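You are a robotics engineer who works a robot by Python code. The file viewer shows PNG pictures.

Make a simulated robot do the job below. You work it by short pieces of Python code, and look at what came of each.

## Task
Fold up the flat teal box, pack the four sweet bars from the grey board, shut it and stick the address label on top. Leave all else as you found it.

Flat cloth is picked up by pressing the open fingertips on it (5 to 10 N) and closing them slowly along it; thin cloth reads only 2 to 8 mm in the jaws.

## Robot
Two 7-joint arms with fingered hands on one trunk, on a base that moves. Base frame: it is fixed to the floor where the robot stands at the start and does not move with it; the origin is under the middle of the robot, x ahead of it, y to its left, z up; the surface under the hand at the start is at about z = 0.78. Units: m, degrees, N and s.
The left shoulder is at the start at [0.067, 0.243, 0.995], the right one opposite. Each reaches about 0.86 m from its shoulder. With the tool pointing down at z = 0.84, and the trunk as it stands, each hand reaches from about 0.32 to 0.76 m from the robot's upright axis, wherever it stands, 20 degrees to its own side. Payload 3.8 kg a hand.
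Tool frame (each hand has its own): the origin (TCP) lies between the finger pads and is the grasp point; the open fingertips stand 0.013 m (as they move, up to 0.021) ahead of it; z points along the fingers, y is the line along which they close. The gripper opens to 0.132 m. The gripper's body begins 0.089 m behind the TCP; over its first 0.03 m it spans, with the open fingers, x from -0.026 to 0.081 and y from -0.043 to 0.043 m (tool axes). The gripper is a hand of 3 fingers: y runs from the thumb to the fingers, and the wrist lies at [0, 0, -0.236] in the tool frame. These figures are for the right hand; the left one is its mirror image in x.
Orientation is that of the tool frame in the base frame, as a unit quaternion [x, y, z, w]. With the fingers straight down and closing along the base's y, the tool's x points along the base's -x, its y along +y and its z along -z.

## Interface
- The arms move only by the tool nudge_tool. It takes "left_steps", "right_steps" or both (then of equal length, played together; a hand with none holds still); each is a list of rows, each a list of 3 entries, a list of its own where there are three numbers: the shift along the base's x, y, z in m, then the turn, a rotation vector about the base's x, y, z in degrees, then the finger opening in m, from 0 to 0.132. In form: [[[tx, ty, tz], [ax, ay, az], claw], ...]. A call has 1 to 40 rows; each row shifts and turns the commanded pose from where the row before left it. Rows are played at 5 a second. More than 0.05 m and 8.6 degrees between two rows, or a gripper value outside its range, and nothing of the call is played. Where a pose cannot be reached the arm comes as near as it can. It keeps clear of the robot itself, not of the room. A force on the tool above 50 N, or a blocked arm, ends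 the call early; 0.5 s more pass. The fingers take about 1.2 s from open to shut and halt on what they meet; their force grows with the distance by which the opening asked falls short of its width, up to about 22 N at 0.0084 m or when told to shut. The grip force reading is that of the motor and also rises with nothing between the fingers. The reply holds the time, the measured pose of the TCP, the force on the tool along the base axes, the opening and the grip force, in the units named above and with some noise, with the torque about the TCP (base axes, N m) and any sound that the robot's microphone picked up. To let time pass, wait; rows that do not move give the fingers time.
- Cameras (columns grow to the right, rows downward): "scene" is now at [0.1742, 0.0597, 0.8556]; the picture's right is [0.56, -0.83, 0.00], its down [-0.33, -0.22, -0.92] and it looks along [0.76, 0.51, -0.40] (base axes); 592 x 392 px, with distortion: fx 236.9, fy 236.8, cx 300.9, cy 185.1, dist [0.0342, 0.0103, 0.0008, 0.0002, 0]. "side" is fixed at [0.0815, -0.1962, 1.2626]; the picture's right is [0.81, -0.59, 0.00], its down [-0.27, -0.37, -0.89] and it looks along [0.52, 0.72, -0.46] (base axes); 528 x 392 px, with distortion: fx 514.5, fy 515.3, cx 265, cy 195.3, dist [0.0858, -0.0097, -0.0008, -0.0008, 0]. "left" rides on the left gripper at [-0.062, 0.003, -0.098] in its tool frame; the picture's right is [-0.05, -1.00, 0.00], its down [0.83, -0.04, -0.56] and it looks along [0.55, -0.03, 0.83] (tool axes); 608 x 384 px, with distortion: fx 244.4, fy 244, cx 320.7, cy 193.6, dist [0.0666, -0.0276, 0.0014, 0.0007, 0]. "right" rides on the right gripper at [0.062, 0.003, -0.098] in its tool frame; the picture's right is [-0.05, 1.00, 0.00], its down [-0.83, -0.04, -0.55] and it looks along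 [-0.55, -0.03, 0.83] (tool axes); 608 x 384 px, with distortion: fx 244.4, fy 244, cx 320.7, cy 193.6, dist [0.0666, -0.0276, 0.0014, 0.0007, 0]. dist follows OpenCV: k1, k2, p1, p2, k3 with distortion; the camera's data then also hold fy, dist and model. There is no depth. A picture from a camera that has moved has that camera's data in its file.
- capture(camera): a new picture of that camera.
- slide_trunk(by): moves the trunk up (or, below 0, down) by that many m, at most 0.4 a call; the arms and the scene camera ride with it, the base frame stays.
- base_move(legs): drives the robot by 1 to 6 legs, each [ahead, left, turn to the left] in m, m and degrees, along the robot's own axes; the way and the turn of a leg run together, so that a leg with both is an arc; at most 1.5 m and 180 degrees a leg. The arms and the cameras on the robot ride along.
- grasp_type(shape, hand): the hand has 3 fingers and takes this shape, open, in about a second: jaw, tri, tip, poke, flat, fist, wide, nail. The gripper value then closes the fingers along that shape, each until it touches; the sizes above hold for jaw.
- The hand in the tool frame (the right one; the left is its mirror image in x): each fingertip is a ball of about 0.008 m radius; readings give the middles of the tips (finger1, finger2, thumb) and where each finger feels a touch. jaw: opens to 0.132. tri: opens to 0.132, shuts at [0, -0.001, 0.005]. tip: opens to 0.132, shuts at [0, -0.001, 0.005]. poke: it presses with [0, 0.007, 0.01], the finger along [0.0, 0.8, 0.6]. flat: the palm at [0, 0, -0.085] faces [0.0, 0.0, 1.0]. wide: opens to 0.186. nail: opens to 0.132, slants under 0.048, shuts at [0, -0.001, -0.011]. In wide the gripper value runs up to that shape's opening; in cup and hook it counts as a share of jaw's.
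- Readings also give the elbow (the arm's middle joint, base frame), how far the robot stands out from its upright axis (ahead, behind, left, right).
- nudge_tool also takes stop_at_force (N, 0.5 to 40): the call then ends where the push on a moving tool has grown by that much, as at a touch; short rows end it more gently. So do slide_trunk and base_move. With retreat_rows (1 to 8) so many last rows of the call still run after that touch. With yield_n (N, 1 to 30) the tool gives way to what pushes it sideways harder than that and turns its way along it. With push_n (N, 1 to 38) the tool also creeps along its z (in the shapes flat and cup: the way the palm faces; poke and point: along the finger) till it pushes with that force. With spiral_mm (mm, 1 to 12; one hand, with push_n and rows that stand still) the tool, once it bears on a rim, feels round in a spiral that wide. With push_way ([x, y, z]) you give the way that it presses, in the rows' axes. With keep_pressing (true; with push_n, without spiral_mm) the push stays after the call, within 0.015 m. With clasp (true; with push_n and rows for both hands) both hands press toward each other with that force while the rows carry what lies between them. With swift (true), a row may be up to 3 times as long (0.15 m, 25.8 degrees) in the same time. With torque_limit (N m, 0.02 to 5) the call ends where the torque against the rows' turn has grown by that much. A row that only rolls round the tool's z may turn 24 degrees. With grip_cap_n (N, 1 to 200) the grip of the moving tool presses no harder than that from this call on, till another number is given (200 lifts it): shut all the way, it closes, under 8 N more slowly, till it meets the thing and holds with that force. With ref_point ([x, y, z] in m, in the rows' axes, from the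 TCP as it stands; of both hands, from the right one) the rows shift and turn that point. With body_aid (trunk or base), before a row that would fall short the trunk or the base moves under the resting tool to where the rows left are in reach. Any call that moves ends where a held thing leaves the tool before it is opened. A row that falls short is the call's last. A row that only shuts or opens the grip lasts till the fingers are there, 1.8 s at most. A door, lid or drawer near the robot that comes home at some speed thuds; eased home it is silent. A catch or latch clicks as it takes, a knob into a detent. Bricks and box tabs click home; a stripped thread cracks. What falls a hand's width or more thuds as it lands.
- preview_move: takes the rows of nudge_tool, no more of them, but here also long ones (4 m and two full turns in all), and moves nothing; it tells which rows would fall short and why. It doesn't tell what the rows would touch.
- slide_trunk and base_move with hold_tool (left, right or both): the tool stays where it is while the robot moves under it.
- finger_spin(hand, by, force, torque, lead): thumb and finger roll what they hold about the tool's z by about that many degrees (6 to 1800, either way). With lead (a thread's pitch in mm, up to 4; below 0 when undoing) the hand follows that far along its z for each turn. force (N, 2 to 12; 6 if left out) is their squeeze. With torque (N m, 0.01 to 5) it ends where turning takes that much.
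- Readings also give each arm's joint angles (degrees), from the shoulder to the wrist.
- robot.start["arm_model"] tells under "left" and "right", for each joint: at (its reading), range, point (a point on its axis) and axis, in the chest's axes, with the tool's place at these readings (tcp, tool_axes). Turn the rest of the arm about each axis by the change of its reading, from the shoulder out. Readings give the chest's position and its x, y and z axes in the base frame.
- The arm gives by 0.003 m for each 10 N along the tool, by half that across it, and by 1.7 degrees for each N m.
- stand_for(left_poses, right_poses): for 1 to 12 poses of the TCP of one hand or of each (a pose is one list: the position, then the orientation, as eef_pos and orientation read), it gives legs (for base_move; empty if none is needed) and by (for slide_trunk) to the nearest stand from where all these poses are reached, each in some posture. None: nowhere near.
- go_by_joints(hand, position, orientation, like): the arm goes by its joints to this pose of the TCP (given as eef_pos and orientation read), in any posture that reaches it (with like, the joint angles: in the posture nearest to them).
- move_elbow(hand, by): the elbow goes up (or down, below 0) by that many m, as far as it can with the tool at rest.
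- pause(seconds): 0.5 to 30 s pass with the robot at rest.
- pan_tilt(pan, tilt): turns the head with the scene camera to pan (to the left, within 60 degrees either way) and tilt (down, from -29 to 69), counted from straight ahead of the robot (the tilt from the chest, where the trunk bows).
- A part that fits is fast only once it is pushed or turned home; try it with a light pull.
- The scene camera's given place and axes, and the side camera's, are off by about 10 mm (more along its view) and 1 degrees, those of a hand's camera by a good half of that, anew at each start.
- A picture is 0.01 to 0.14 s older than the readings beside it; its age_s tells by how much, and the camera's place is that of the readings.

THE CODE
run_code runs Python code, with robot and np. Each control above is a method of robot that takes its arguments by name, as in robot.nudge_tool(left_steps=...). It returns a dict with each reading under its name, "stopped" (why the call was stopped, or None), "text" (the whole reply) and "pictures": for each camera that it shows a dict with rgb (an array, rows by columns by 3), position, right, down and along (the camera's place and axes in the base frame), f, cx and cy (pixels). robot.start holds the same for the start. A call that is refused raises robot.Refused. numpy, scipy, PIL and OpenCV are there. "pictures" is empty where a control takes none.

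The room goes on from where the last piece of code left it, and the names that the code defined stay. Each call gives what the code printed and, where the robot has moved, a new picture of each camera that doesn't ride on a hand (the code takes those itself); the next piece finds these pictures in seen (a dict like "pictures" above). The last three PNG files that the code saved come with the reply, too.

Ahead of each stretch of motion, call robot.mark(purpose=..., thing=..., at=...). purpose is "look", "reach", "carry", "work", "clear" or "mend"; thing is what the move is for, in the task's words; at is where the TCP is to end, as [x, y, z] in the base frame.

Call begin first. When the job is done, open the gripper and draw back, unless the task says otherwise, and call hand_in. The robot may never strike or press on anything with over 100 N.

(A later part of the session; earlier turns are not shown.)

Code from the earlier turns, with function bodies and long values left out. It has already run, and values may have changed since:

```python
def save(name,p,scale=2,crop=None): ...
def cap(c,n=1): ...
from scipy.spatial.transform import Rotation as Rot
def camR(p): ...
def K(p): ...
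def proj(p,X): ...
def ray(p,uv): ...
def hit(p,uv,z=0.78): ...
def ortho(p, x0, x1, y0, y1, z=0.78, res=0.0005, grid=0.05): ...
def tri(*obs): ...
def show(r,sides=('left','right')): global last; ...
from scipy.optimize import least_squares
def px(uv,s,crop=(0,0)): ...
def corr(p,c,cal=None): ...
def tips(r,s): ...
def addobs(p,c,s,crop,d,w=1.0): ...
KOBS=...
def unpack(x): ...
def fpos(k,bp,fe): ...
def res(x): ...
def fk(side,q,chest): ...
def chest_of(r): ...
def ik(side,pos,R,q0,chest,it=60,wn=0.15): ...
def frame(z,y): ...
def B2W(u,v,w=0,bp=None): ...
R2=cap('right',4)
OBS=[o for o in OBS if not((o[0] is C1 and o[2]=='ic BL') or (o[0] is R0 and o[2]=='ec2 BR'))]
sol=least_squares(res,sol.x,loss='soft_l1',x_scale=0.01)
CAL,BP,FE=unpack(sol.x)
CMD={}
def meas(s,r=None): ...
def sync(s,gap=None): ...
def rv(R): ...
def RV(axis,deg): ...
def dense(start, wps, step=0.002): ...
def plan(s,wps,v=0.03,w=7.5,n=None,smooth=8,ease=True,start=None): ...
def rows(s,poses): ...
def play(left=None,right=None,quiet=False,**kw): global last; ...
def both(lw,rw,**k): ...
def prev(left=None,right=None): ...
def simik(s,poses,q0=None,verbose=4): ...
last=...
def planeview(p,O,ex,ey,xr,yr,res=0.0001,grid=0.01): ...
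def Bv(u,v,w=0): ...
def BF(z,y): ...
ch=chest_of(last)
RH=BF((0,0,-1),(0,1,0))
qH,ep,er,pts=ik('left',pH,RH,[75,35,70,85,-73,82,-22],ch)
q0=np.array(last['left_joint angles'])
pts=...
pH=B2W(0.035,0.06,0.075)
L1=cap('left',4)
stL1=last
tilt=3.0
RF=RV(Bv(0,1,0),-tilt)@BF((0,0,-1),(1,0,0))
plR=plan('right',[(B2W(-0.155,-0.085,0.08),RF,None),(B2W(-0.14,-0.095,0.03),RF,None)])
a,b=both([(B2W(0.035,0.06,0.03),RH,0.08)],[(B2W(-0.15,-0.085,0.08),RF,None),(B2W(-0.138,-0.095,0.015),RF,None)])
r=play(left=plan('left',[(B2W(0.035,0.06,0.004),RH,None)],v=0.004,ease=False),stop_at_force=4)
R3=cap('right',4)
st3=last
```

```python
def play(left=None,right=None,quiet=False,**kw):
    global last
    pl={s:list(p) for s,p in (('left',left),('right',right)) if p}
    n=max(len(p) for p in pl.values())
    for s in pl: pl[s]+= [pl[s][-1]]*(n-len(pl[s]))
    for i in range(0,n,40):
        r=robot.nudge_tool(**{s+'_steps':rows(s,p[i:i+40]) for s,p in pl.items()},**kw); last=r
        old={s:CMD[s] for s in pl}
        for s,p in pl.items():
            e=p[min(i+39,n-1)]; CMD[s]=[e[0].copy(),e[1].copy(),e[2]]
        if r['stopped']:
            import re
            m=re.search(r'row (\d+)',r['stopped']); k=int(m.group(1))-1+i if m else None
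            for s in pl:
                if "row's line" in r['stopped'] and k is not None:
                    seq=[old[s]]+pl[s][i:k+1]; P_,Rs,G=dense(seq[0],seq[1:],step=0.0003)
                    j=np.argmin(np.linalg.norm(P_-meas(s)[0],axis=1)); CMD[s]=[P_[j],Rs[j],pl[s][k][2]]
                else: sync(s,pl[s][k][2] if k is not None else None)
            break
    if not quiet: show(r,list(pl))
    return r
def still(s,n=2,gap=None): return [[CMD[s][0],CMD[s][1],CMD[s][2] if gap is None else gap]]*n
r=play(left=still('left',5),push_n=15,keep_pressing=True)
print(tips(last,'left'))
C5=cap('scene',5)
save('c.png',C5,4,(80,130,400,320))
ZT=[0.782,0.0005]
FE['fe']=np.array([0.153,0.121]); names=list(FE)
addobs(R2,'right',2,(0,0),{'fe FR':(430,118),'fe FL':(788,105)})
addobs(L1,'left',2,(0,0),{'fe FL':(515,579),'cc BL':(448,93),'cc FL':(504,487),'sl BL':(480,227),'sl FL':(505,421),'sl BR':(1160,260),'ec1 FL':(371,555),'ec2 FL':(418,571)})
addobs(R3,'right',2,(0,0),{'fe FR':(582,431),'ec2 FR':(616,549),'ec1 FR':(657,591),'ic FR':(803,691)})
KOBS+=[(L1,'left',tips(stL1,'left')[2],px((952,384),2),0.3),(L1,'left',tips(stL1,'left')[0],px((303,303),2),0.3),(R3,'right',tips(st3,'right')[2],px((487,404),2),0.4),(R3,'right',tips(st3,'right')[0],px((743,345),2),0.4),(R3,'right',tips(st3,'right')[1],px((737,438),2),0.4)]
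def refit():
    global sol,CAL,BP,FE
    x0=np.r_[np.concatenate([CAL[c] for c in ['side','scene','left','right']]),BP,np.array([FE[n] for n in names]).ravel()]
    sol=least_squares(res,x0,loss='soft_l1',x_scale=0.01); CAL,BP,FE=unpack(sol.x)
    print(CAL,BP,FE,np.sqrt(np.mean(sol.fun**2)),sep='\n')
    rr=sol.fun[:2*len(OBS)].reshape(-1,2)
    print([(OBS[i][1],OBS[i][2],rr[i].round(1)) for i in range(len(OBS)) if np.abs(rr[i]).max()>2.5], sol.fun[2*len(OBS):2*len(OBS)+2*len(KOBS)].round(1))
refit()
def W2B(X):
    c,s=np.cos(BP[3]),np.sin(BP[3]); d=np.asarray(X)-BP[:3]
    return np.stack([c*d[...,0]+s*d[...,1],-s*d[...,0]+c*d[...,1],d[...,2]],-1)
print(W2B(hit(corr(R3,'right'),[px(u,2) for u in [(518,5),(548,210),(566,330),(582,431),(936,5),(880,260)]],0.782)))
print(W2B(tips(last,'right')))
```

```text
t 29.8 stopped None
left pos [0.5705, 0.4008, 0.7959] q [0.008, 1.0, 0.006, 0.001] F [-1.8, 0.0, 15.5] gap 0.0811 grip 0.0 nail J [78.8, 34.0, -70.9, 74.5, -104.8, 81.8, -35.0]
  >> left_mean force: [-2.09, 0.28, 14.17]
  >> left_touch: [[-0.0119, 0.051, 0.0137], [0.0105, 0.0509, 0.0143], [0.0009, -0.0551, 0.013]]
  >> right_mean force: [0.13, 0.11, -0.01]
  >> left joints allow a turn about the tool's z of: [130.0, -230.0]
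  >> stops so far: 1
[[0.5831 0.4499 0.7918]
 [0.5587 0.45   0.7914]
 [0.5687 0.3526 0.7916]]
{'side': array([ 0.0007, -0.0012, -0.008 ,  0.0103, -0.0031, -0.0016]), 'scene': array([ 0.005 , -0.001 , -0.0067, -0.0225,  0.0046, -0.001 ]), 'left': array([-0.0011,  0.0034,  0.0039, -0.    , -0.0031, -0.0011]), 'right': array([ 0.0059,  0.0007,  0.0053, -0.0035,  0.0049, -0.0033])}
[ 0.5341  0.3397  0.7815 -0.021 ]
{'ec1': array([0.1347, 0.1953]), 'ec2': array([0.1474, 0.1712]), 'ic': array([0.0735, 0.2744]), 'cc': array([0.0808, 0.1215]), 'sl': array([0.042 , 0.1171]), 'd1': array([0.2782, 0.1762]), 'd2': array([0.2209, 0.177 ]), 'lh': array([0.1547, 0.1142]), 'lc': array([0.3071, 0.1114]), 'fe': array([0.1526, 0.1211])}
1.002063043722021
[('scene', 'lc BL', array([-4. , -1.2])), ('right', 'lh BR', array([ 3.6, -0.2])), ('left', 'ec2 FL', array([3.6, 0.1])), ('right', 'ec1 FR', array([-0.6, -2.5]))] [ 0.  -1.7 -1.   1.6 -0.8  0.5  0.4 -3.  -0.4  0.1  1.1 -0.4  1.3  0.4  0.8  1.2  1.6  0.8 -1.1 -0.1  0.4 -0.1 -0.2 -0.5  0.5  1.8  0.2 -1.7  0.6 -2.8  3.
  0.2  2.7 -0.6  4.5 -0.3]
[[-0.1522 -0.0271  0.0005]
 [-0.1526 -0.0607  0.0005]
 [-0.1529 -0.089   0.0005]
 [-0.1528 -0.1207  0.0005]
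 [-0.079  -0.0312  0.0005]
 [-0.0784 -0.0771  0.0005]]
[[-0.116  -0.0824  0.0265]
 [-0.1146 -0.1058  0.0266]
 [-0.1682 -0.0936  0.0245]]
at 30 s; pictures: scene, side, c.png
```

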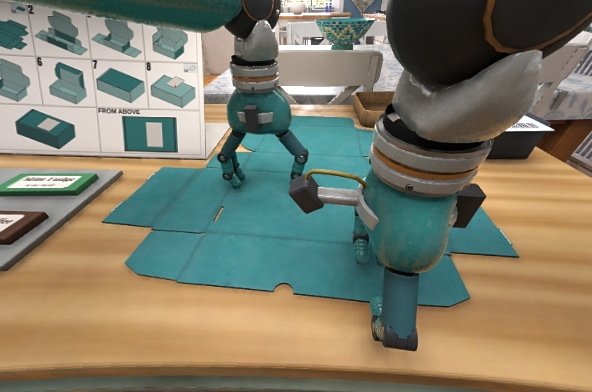

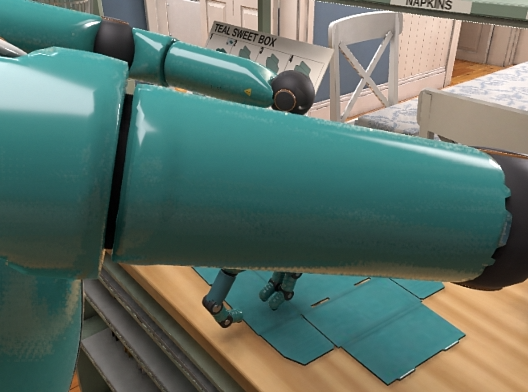

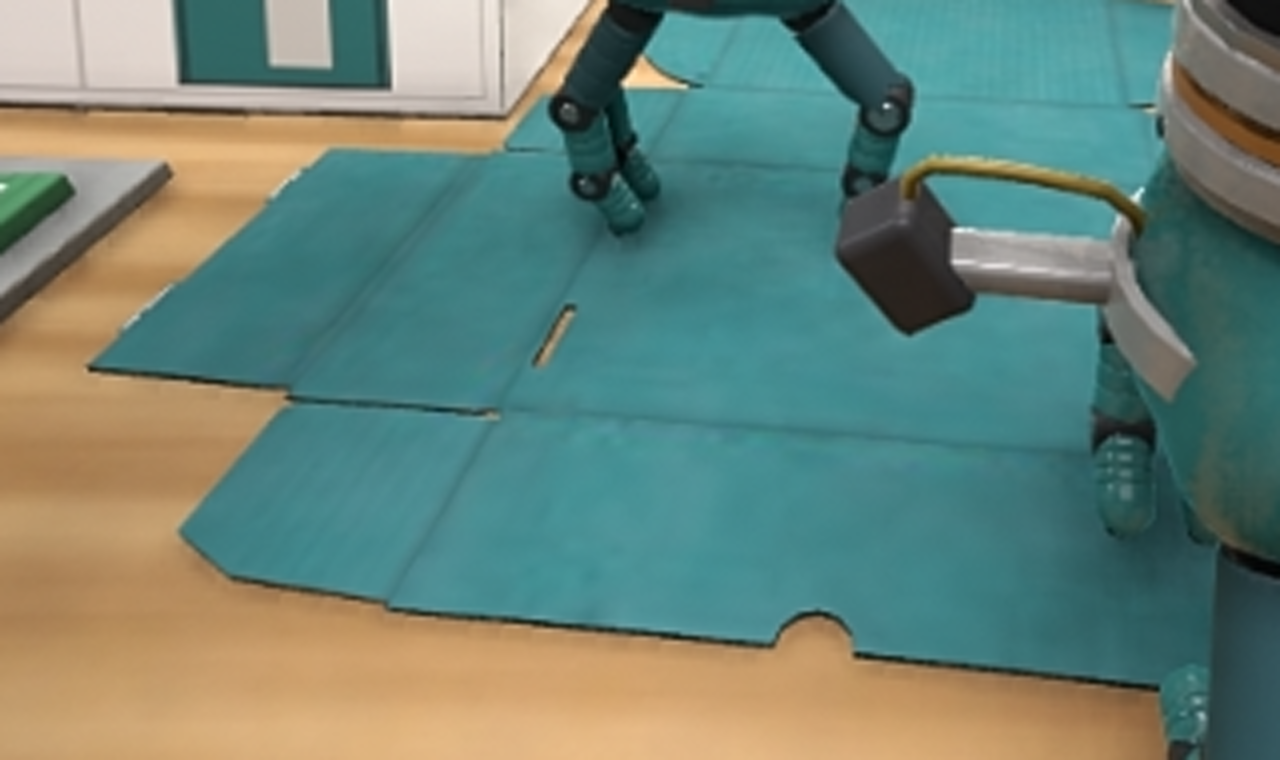

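```python
robot.mark(purpose='reach',thing='edge of the front wall of the teal box',at=[float(x) for x in CMD['right'][0]+Bv(0.005,0,-0.0155)])
p0=CMD['right'][0]
r=play(right=plan('right',[(p0+Bv(0.005,0,-0.008),None,None),(p0+Bv(0.005,0,-0.022),None,None)],v=0.003,ease=False,smooth=0),stop_at_force=2.5)
print(W2B(tips(last,'right')),last['right_fingertips'],CMD['right'][0])
save('r.png',cap('right',4),5,(170,130,420,270))
save('s.png',cap('side',4),8,(190,260,330,350))
```

```text
t 32.0 stopped stopped in row 8 (right hand): the force on the tool changed by as much as was asked; the commanded pose now lies on the row's line, as far along as the tool got
right pos [0.3982, 0.2493, 0.7791] q [0.713, 0.701, 0.019, 0.018] F [-0.1, -0.2, 0.7] gap 0.036 grip 0.1 nail J [76.9, 39.6, -83.4, 114.2, 64.5, -79.6, 94.3]
  >> left_touch: [[-0.0118, 0.05, 0.0138], [0.0107, 0.0516, 0.0143], [0.0, -0.0554, 0.0132]]
  >> right joints allow a turn about the tool's z of: [100.0, -280.0]
  >> stops so far: 1
  >> stopped in row 8 (right hand): the force on the tool changed by as much as was asked; the commanded pose now lies on the row's line, as far along as the tool got
[[-0.1092 -0.0816  0.0098]
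 [-0.1078 -0.105   0.0099]
 [-0.1618 -0.0934  0.009 ]] [[0.0116, 0.0254, -0.0108], [-0.0118, 0.0267, -0.0109], [0.0, -0.0272, -0.0128]] [0.3994 0.2488 0.7792]
at 32 s; pictures: scene, side, r.png, s.png
```

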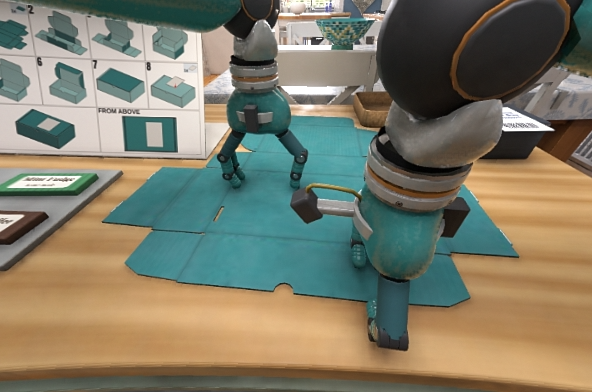

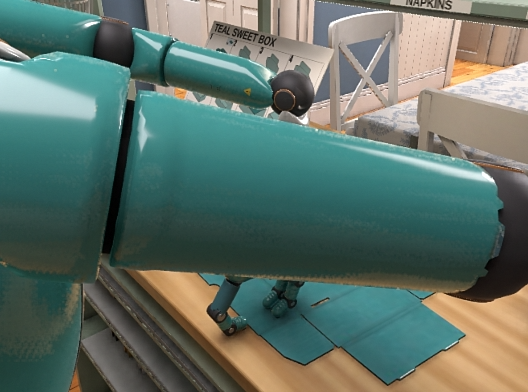

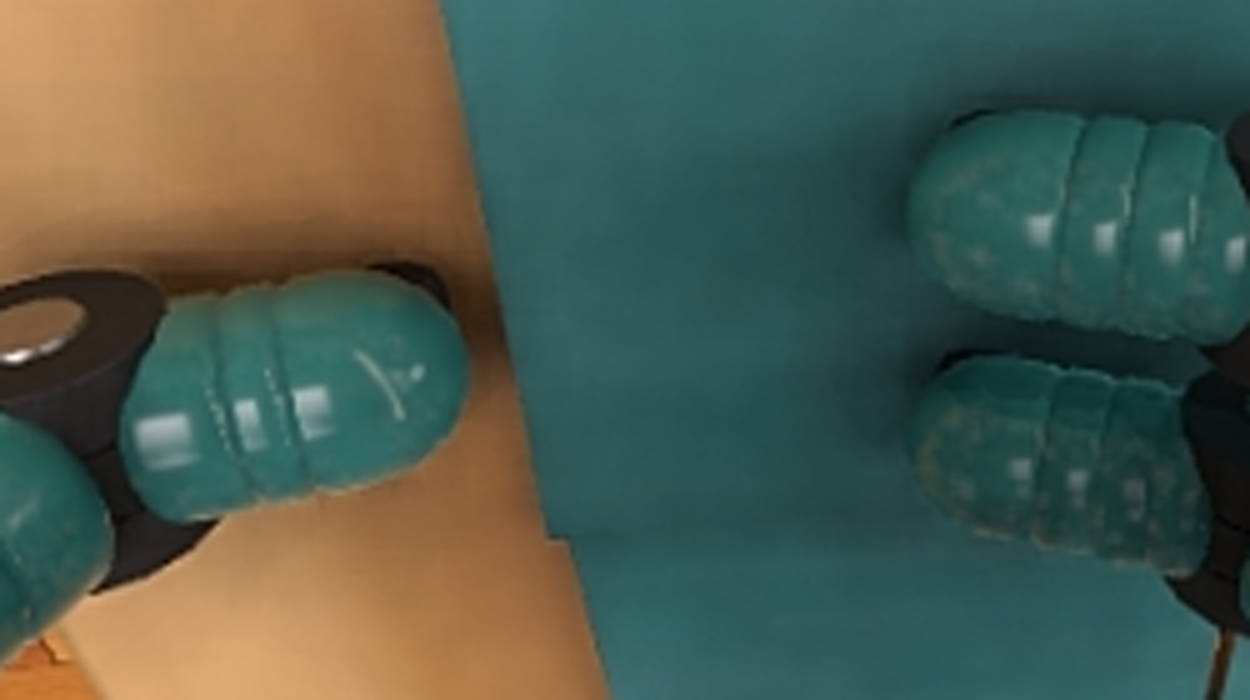

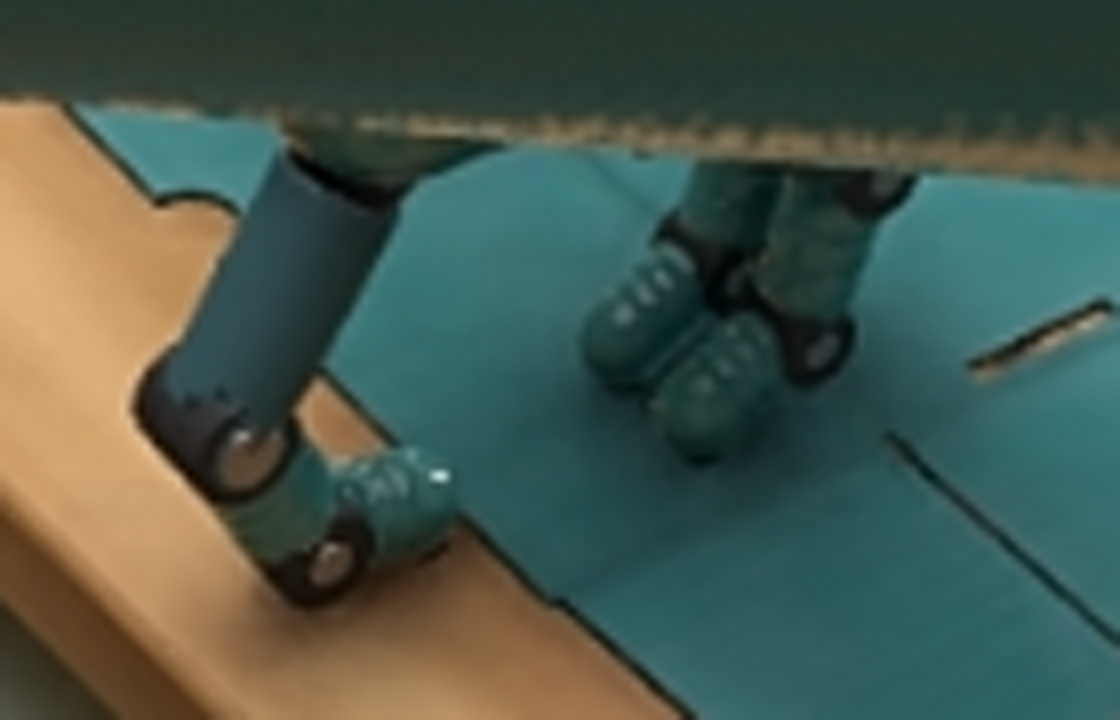

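```python
robot.mark(purpose='work',thing='fold up the front wall of the teal box',at=[float(x) for x in CMD['right'][0]+Bv(0.010,0,0)])
p0=CMD['right'][0]
r=play(right=plan('right',[(p0+Bv(0.010,0,-0.0003),None,None)],v=0.002,ease=False,smooth=0)+[],stop_at_force=4)
print(W2B(tips(last,'right')),last['right_fingertips'],CMD['right'][0])
save('r.png',cap('right',4),5,(170,130,420,270))
save('s.png',cap('side',4),8,(190,260,330,350))
save('c.png',cap('scene',4),5,(260,250,490,360))
```

```text
t 34.3 stopped stopped in row 6 (right hand): the force on the tool changed by as much as was asked; the commanded pose now lies on the row's line, as far along as the tool got
right pos [0.4046, 0.248, 0.7796] q [0.712, 0.701, 0.018, 0.018] F [-3.6, -0.7, 0.2] gap 0.0365 grip 0.0 nail J [77.0, 39.6, -83.1, 112.9, 65.1, -79.3, 92.9]
  >> left_touch: [[-0.011, 0.0494, 0.0139], [0.0126, 0.0485, 0.0132], [0.0009, -0.0539, 0.012]]
  >> right_touch: [-, -, [0.0, -0.0221, -0.0037]]
  >> right joints allow a turn about the tool's z of: [110.0, -280.0]
  >> stops so far: 1
  >> stopped in row 6 (right hand): the force on the tool changed by as much as was asked; the commanded pose now lies on the row's line, as far along as the tool got
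[[-0.1027 -0.0827  0.0102]
 [-0.1013 -0.1061  0.0104]
 [-0.1559 -0.0945  0.0083]] [[0.0116, 0.0254, -0.0108], [-0.0118, 0.0267, -0.0109], [0.0001, -0.0278, -0.0116]] [0.4048 0.2487 0.779 ]
at 34 s; pictures: scene, side, r.png, s.png, c.png
```

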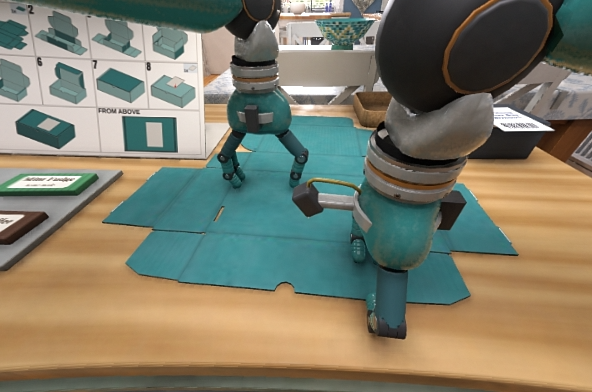

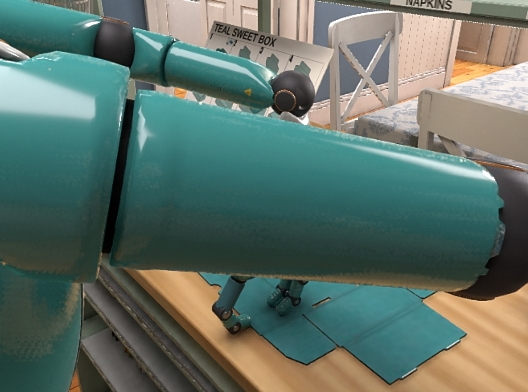

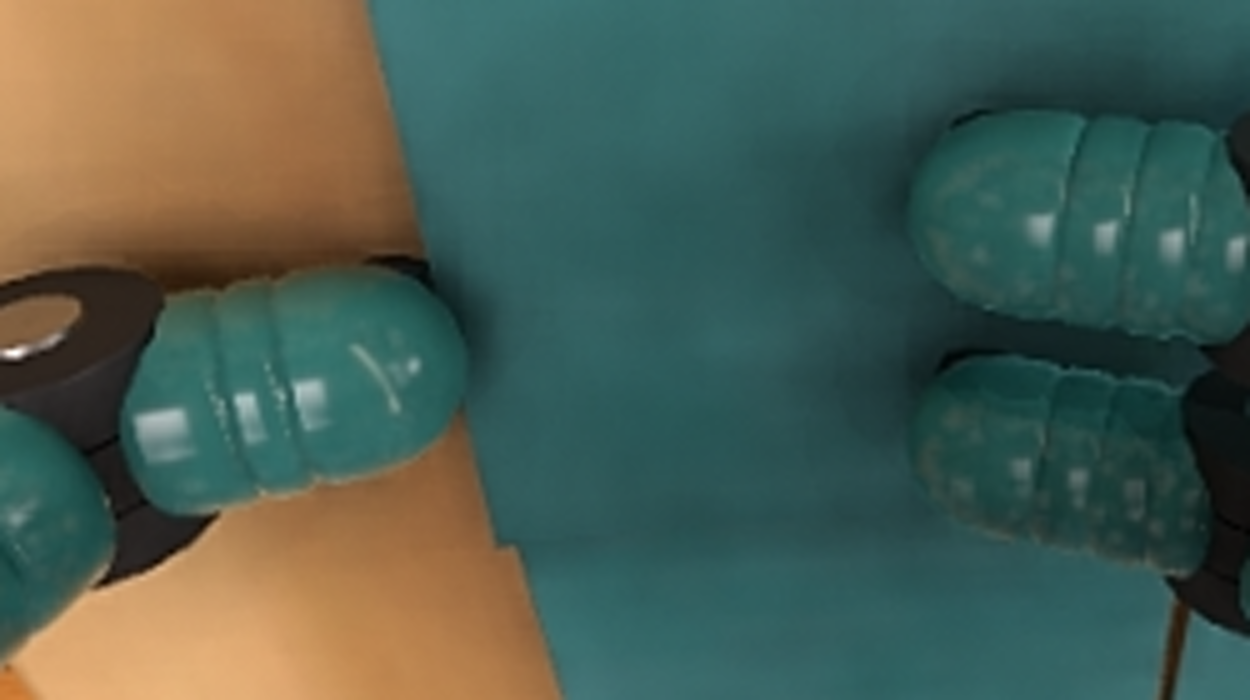

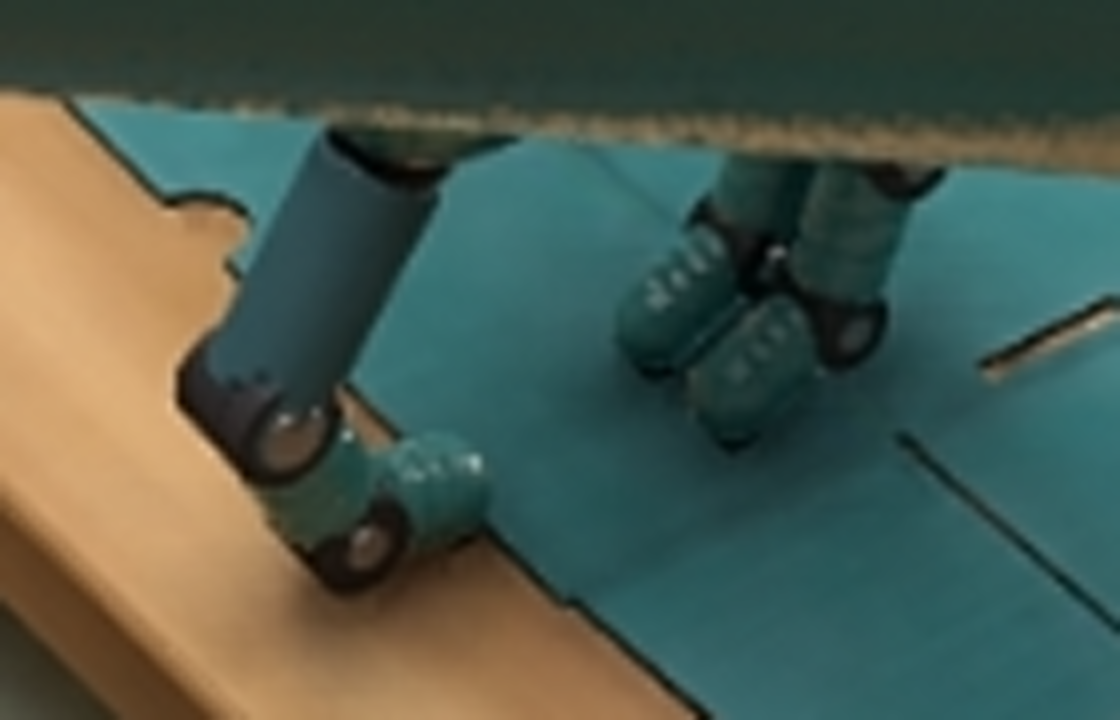

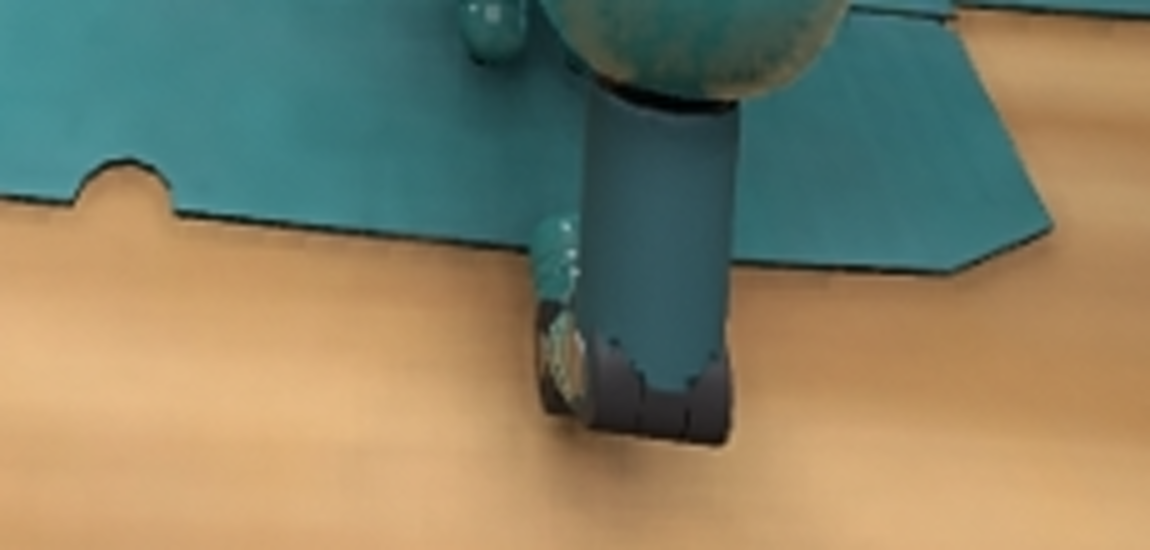

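```python
pF0=CMD['right'][0].copy()
def arcF(th,dr=0): 
    t=np.radians(th); R_=0.0737
    return pF0+Bv(R_-(R_+dr)*np.cos(t),0,(R_+dr)*np.sin(t))
robot.mark(purpose='work',thing='fold up the front wall of the teal box',at=[float(x) for x in arcF(20)])
r=play(right=plan('right',[(arcF(t),None,None) for t in range(2,21,2)],v=0.005,smooth=0)+[])
print(W2B(tips(last,'right')),last['right_fingertips'],CMD['right'][0])
save('r.png',cap('right',4),2)
save('s.png',cap('side',4),6,(170,250,380,380))
save('c.png',cap('scene',4),3,(90,150,520,360))
```

```text
t 36.3 stopped None
right pos [0.4104, 0.2495, 0.8045] q [0.713, 0.701, 0.019, 0.019] F [-0.2, 0.3, -0.2] gap 0.0357 grip 0.0 nail J [79.1, 40.7, -80.9, 114.2, 68.1, -81.3, 92.7]
  >> left_touch: [[-0.0116, 0.0499, 0.0138], [0.0127, 0.0493, 0.014], [0.0001, -0.054, 0.0129]]
  >> right joints allow a turn about the tool's z of: [100.0, -270.0]
  >> stops so far: 1
[[-0.097  -0.0811  0.0352]
 [-0.0956 -0.1045  0.0353]
 [-0.1489 -0.0928  0.0331]] [[0.0116, 0.0254, -0.0108], [-0.0118, 0.0267, -0.0109], [0.0001, -0.0266, -0.0115]] [0.4092 0.2486 0.8042]
at 36 s; pictures: scene, side, r.png, s.png, c.png
```

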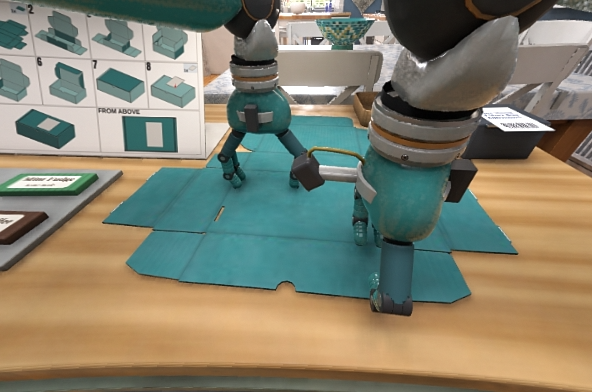

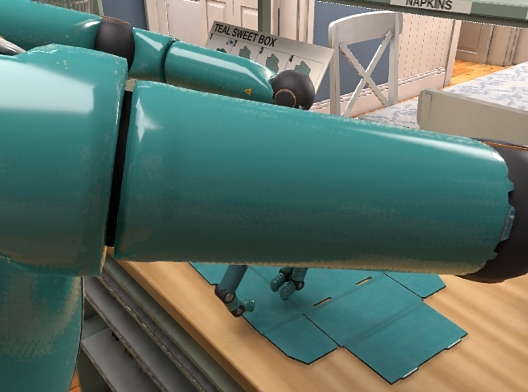

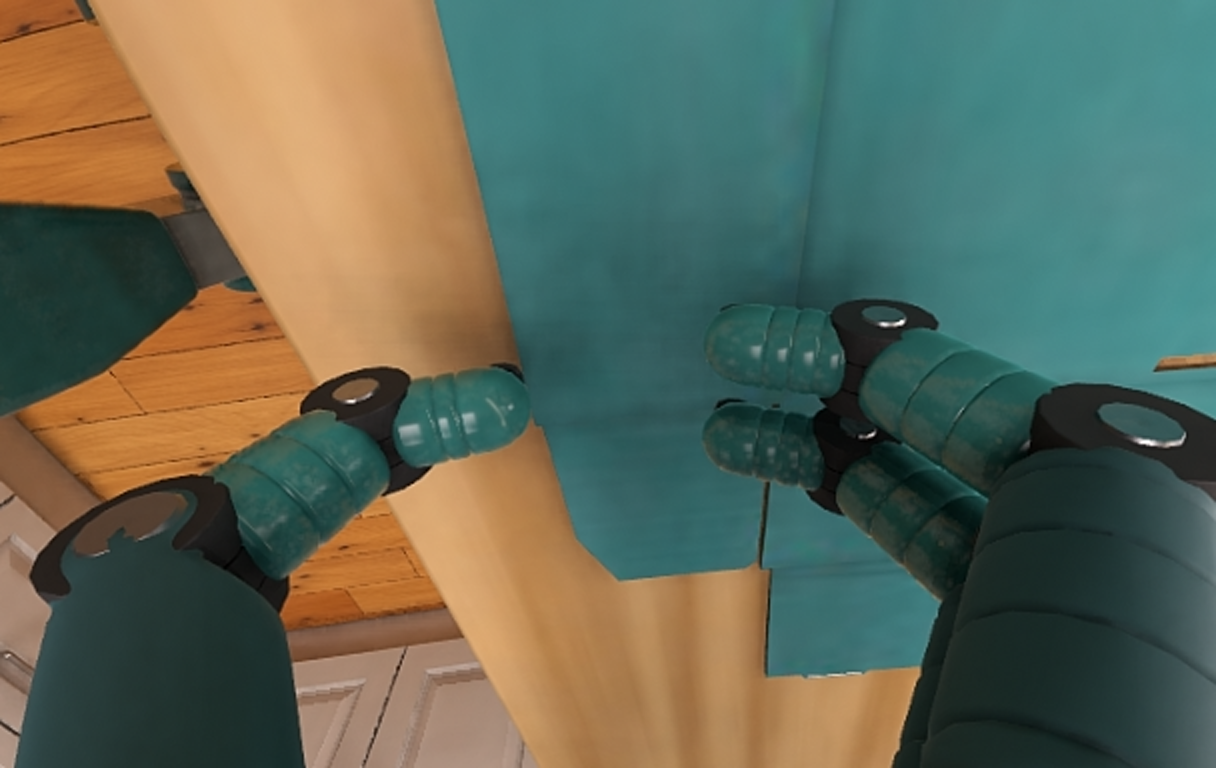

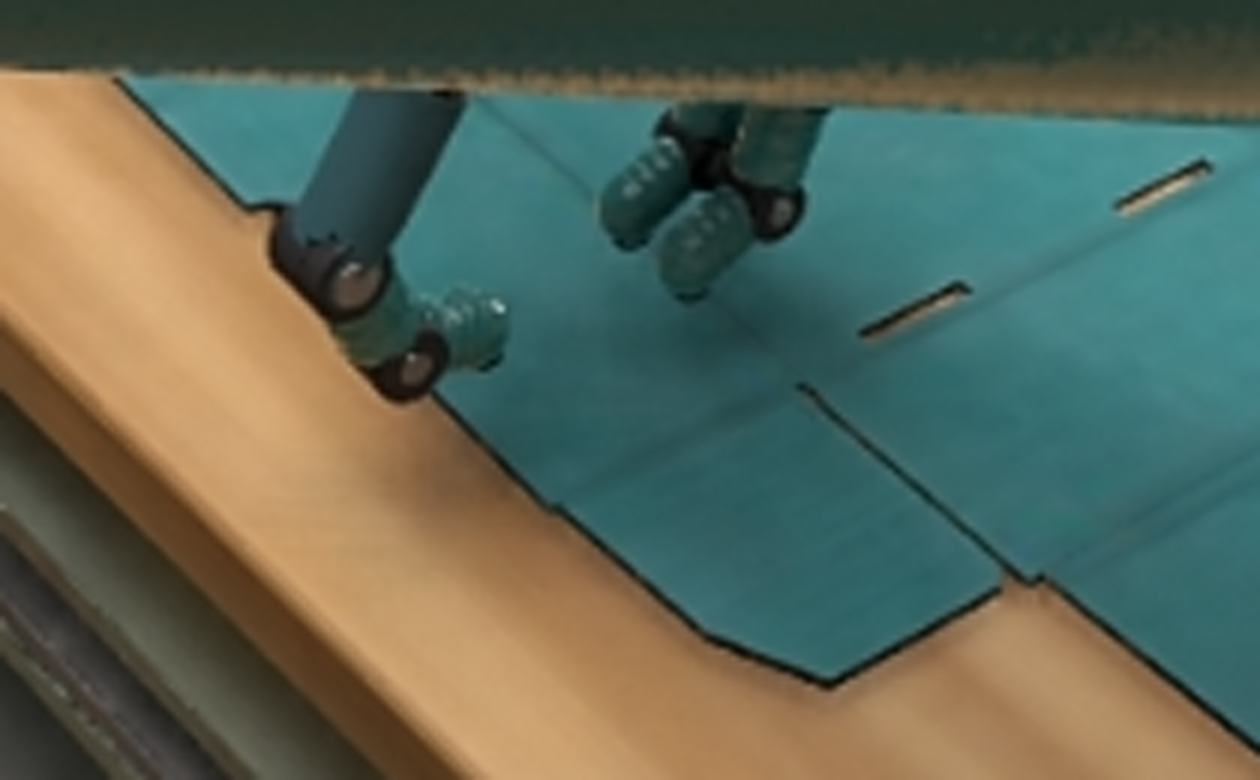

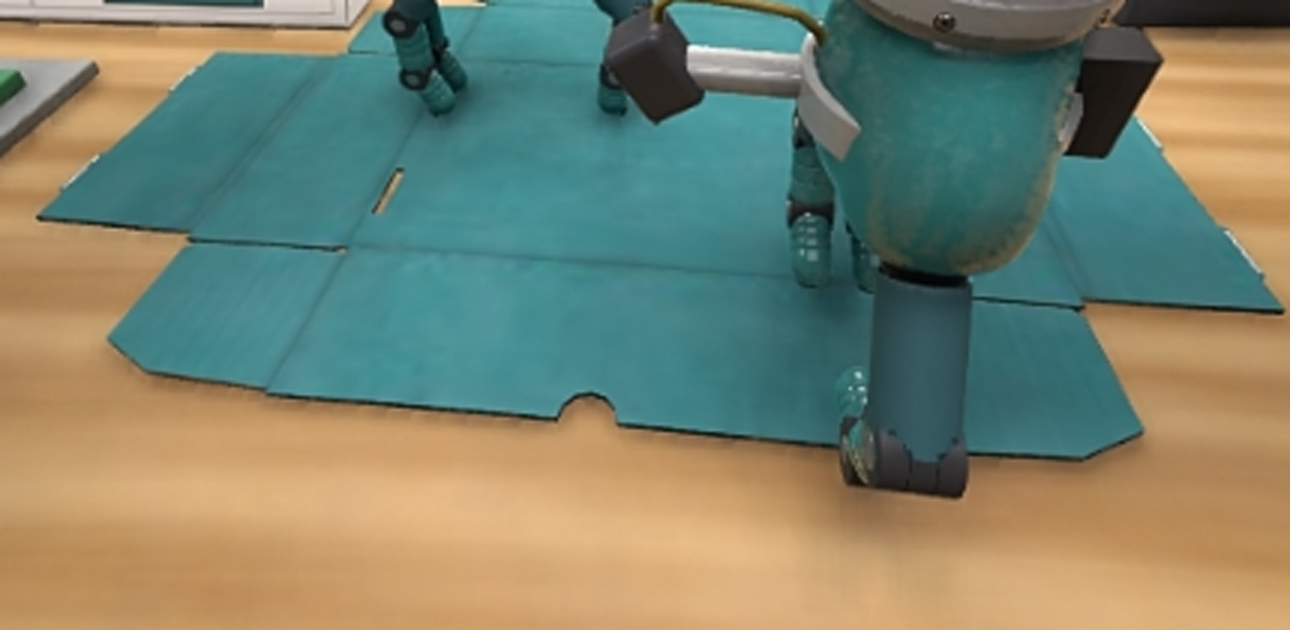

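```python
robot.mark(purpose='mend',thing='edge of the front wall of the teal box',at=[float(x) for x in pF0+Bv(0.002,0,0.012)])
r=play(right=plan('right',[(pF0+Bv(0.002,0,0.014),None,0.053)],v=0.005,n=5)+[[pF0+Bv(0.002,0,0.014),RF,0.053]]*3)
print(W2B(tips(last,'right')),last['right_fingertips'],CMD['right'][0])
save('r.png',cap('right',4),2)
save('s.png',cap('side',4),8,(190,260,330,350))
```

```text
t 38.1 stopped None
right pos [0.4085, 0.2491, 0.7944] q [0.713, 0.701, 0.019, 0.019] F [-0.5, 0.6, 0.6] gap 0.0513 grip 0.1 nail J [78.0, 40.2, -81.7, 113.6, 66.7, -80.6, 92.7]
  >> left_mean force: [-1.08, 0.78, 14.64]
  >> left_touch: [[-0.0112, 0.0498, 0.0146], [0.0123, 0.0498, 0.0139], [0.0009, -0.055, 0.0137]]
  >> right_mean force: [-0.01, -0.18, -0.38]
  >> right joints allow a turn about the tool's z of: [100.0, -270.0]
  >> stops so far: 1
[[-0.0897 -0.0811  0.0231]
 [-0.0886 -0.1052  0.0226]
 [-0.159  -0.0927  0.021 ]] [[0.012, 0.0345, -0.0083], [-0.0121, 0.0354, -0.0078], [0.0007, -0.0349, -0.01]] [0.4068 0.2487 0.793 ]
at 38 s; pictures: scene, side, r.png, s.png
```

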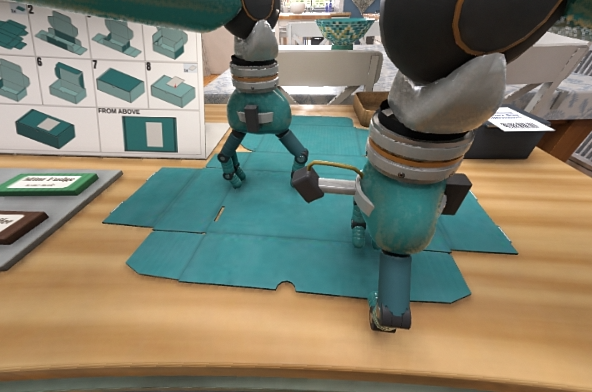

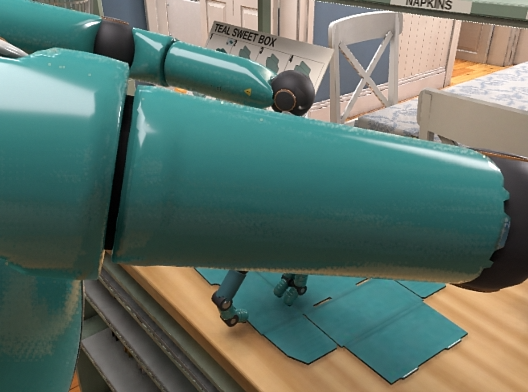

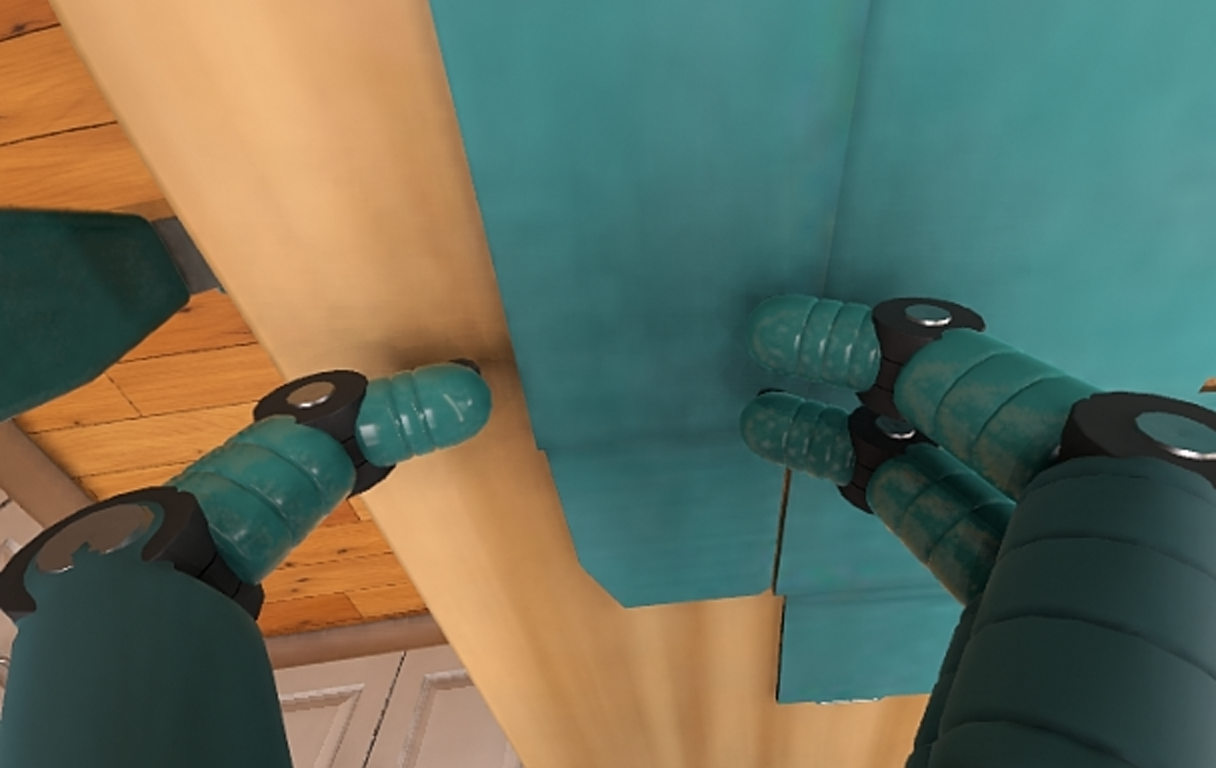

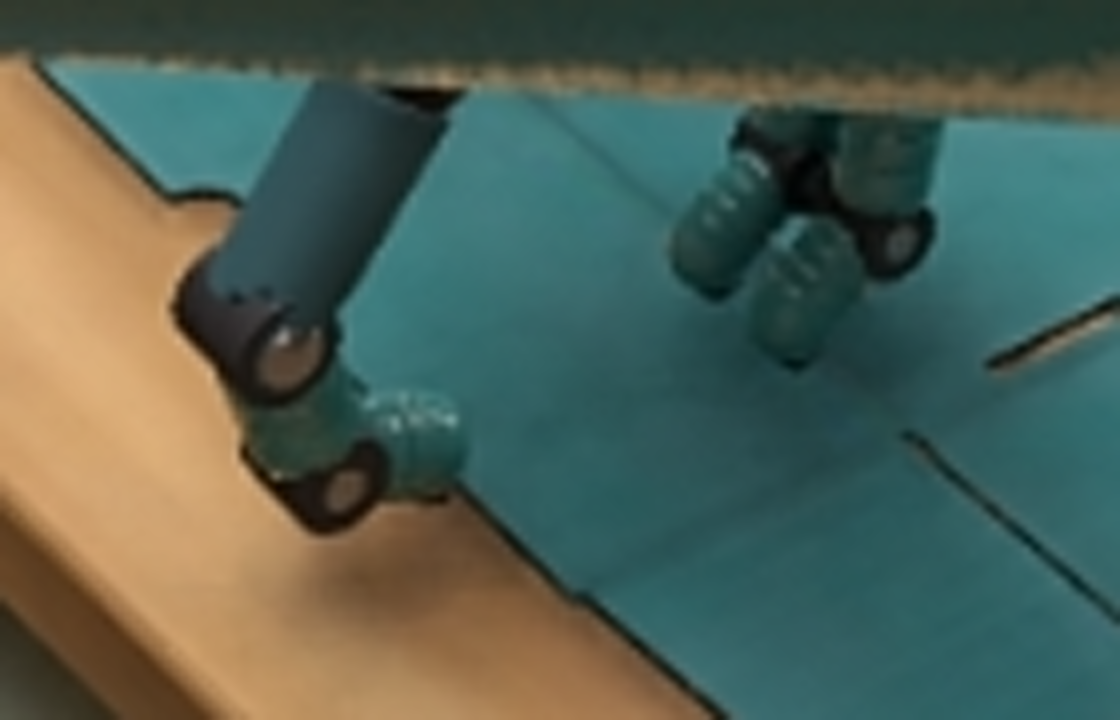

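```python
def thumbpose(u,v,w,R,tip):  # TCP that puts the thumb's ball centre at box coords
    return B2W(u,v,w)-R@np.array(tip)
RF=RV(Bv(0,1,0),-5)@BF((0,0,-1),(1,0,0))
pp=thumbpose(-0.161,-0.093,0.0135,RF,[0,-0.0385,-0.005])
robot.mark(purpose='mend',thing='edge of the front wall of the teal box',at=[float(x) for x in pp])
r=play(right=plan('right',[(pp,RF,0.060)],v=0.004,n=4)+[[pp,RF,0.060]]*3)
print(W2B(tips(last,'right')),last['right_fingertips'],CMD['right'][0])
r=play(left=still('left',4),push_n=24,keep_pressing=True)
save('r.png',cap('right',4),5,(130,130,420,270))
save('s.png',cap('side',4),8,(190,260,330,350))
```

```text
t 40.0 stopped None
right pos [0.4114, 0.2501, 0.7942] q [0.712, 0.701, 0.032, 0.029] F [-0.6, 0.6, 0.5] gap 0.0589 grip 0.0 nail J [78.0, 40.3, -82.0, 114.6, 64.5, -80.5, 94.0]
  >> left_mean force: [-0.58, -0.81, 14.61]
  >> left_touch: [[-0.0109, 0.0515, 0.0147], [0.0121, 0.0515, 0.0137], [0.0, -0.0547, 0.0126]]
  >> right_mean force: [0.13, 0.16, -0.02]
  >> right joints allow a turn about the tool's z of: [100.0, -280.0]
  >> stops so far: 1
[[-0.0831 -0.0798  0.0187]
 [-0.0817 -0.1048  0.0185]
 [-0.1589 -0.092   0.0131]] [[0.0122, 0.0381, -0.0026], [-0.0128, 0.0393, -0.0025], [0.0004, -0.038, -0.0037]] [0.4099 0.2493 0.7933]
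t 41.2 stopped None
left pos [0.5717, 0.4, 0.7964] q [0.008, 1.0, 0.003, 0.002] F [-2.0, 0.5, 24.6] gap 0.0787 grip 0.5 nail J [78.7, 34.0, -70.9, 74.3, -104.8, 81.5, -35.2]
  >> left_mean force: [-2.12, 1.32, 22.69]
  >> left_touch: [[-0.0109, 0.0504, 0.013], [0.0118, 0.0511, 0.0132], [0.0008, -0.0525, 0.0129]]
  >> right_mean force: [-0.18, 0.11, -0.05]
  >> left joints allow a turn about the tool's z of: [130.0, -230.0]
  >> stops so far: 1
at 41 s; pictures: scene, side, r.png, s.png
```

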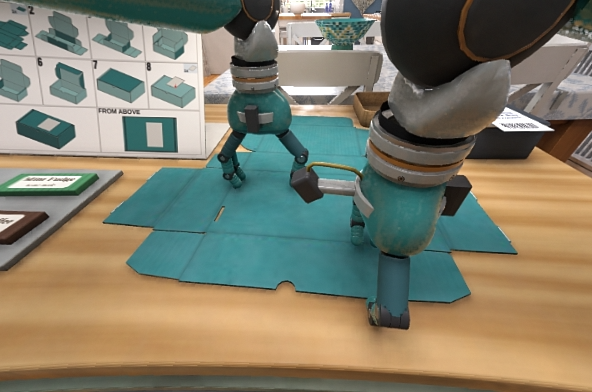

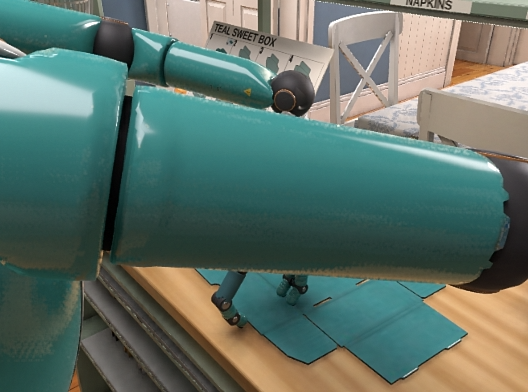

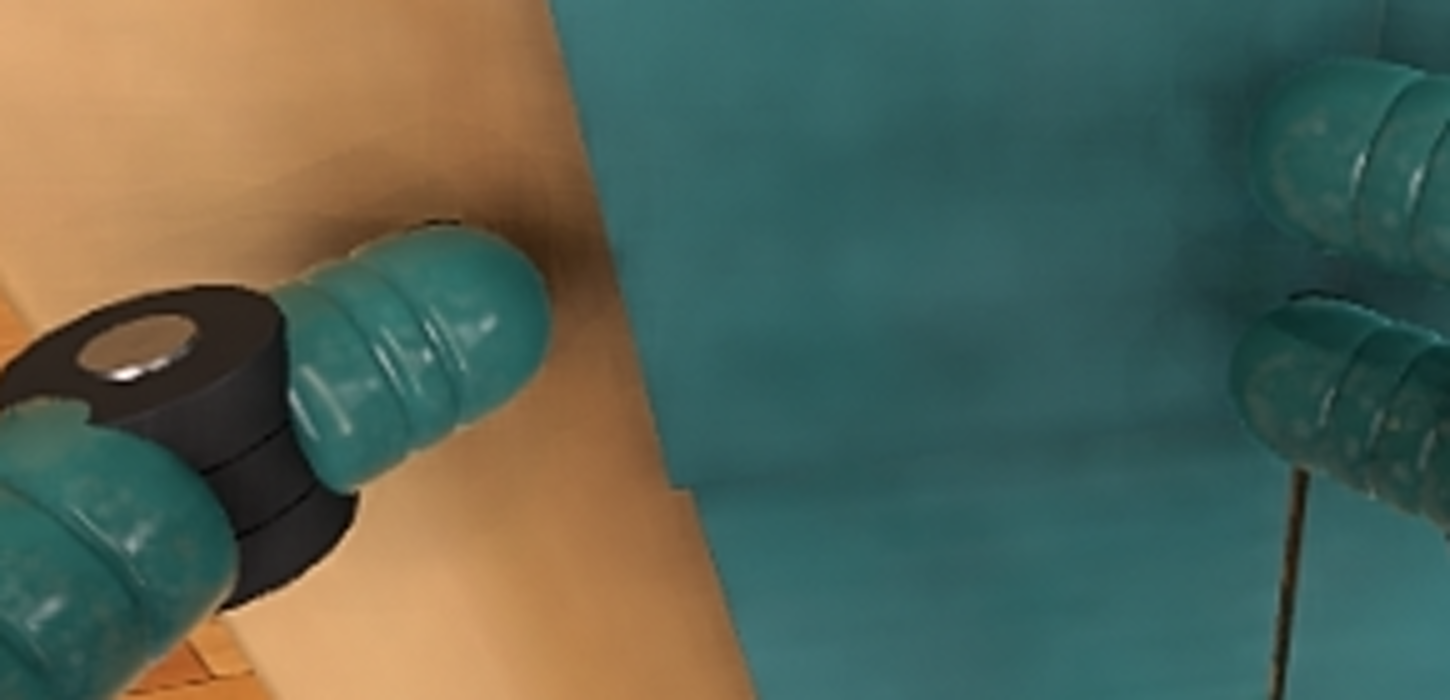

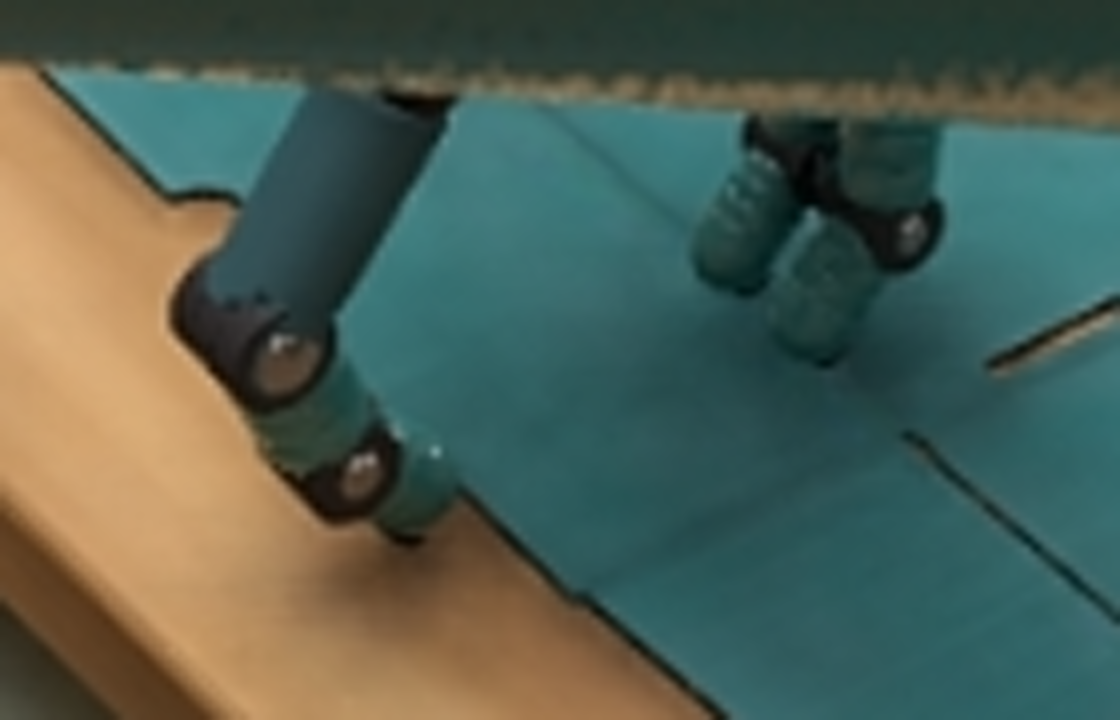

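```python
p0=CMD['right'][0]
r=play(right=plan('right',[(p0+Bv(0.001,0,-0.007),None,None)],v=0.0012,ease=False,smooth=0),stop_at_force=3)
print(W2B(tips(last,'right')),last['right_fingertips'],CMD['right'][0])
p0=CMD['right'][0]
robot.mark(purpose='work',thing='fold up the front wall of the teal box',at=[float(x) for x in p0+Bv(0.009,0,0)])
r=play(right=plan('right',[(p0+Bv(0.012,0,-0.0005),None,None)],v=0.0015,ease=False,smooth=0),stop_at_force=6)
print(W2B(tips(last,'right')),last['right_fingertips'],CMD['right'][0])
Ra=cap('right',4); Sa=cap('side',4); Ca=cap('scene',4)
save('r.png',Ra,5,(130,130,420,270))
save('s.png',Sa,8,(190,260,330,350))
```

```text
t 42.8 stopped stopped in row 5 (right hand): the force on the tool changed by as much as was asked; the commanded pose now lies on the row's line, as far along as the tool got
right pos [0.41, 0.2496, 0.7896] q [0.712, 0.701, 0.031, 0.028] F [-0.4, -0.1, 1.7] gap 0.0589 grip 0.0 nail J [77.6, 40.1, -82.2, 114.0, 64.2, -80.2, 93.7]
  >> left_touch: [[-0.01, 0.0506, 0.0135], [0.0121, 0.0518, 0.0132], [0.0008, -0.0527, 0.0133]]
  >> right_touch: [-, -, [-0.0024, -0.039, 0.0067]]
  >> right joints allow a turn about the tool's z of: [100.0, -280.0]
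  >> stops so far: 1
  >> stopped in row 5 (right hand): the force on the tool changed by as much as was asked; the commanded pose now lies on the row's line, as far along as the tool got
[[-0.0845 -0.0803  0.014 ]
 [-0.0831 -0.1053  0.0138]
 [-0.1603 -0.0925  0.0087]] [[0.0122, 0.0381, -0.0026], [-0.0128, 0.0393, -0.0025], [0.0004, -0.038, -0.0037]] [0.4104 0.2493 0.7898]
t 45.1 stopped None
right pos [0.4221, 0.25, 0.7901] q [0.712, 0.701, 0.031, 0.028] F [-0.6, 0.7, 2.4] gap 0.0601 grip 0.1 nail J [77.9, 39.9, -81.7, 111.7, 65.0, -79.8, 91.5]
  >> left_touch: [[-0.0103, 0.0516, 0.013], [0.0125, 0.0499, 0.0137], [0.0007, -0.0522, 0.0135]]
  >> right_touch: [-, -, [0.0005, -0.0392, 0.0047]]
  >> right joints allow a turn about the tool's z of: [110.0, -280.0]
  >> stops so far: 1
[[-0.0724 -0.0797  0.0145]
 [-0.071  -0.1047  0.0143]
 [-0.1497 -0.0926  0.0102]] [[0.0122, 0.0381, -0.0026], [-0.0128, 0.0393, -0.0025], [-0.0003, -0.0394, -0.0049]] [0.4224 0.249  0.7893]
at 45 s; pictures: scene, side, r.png, s.png
```

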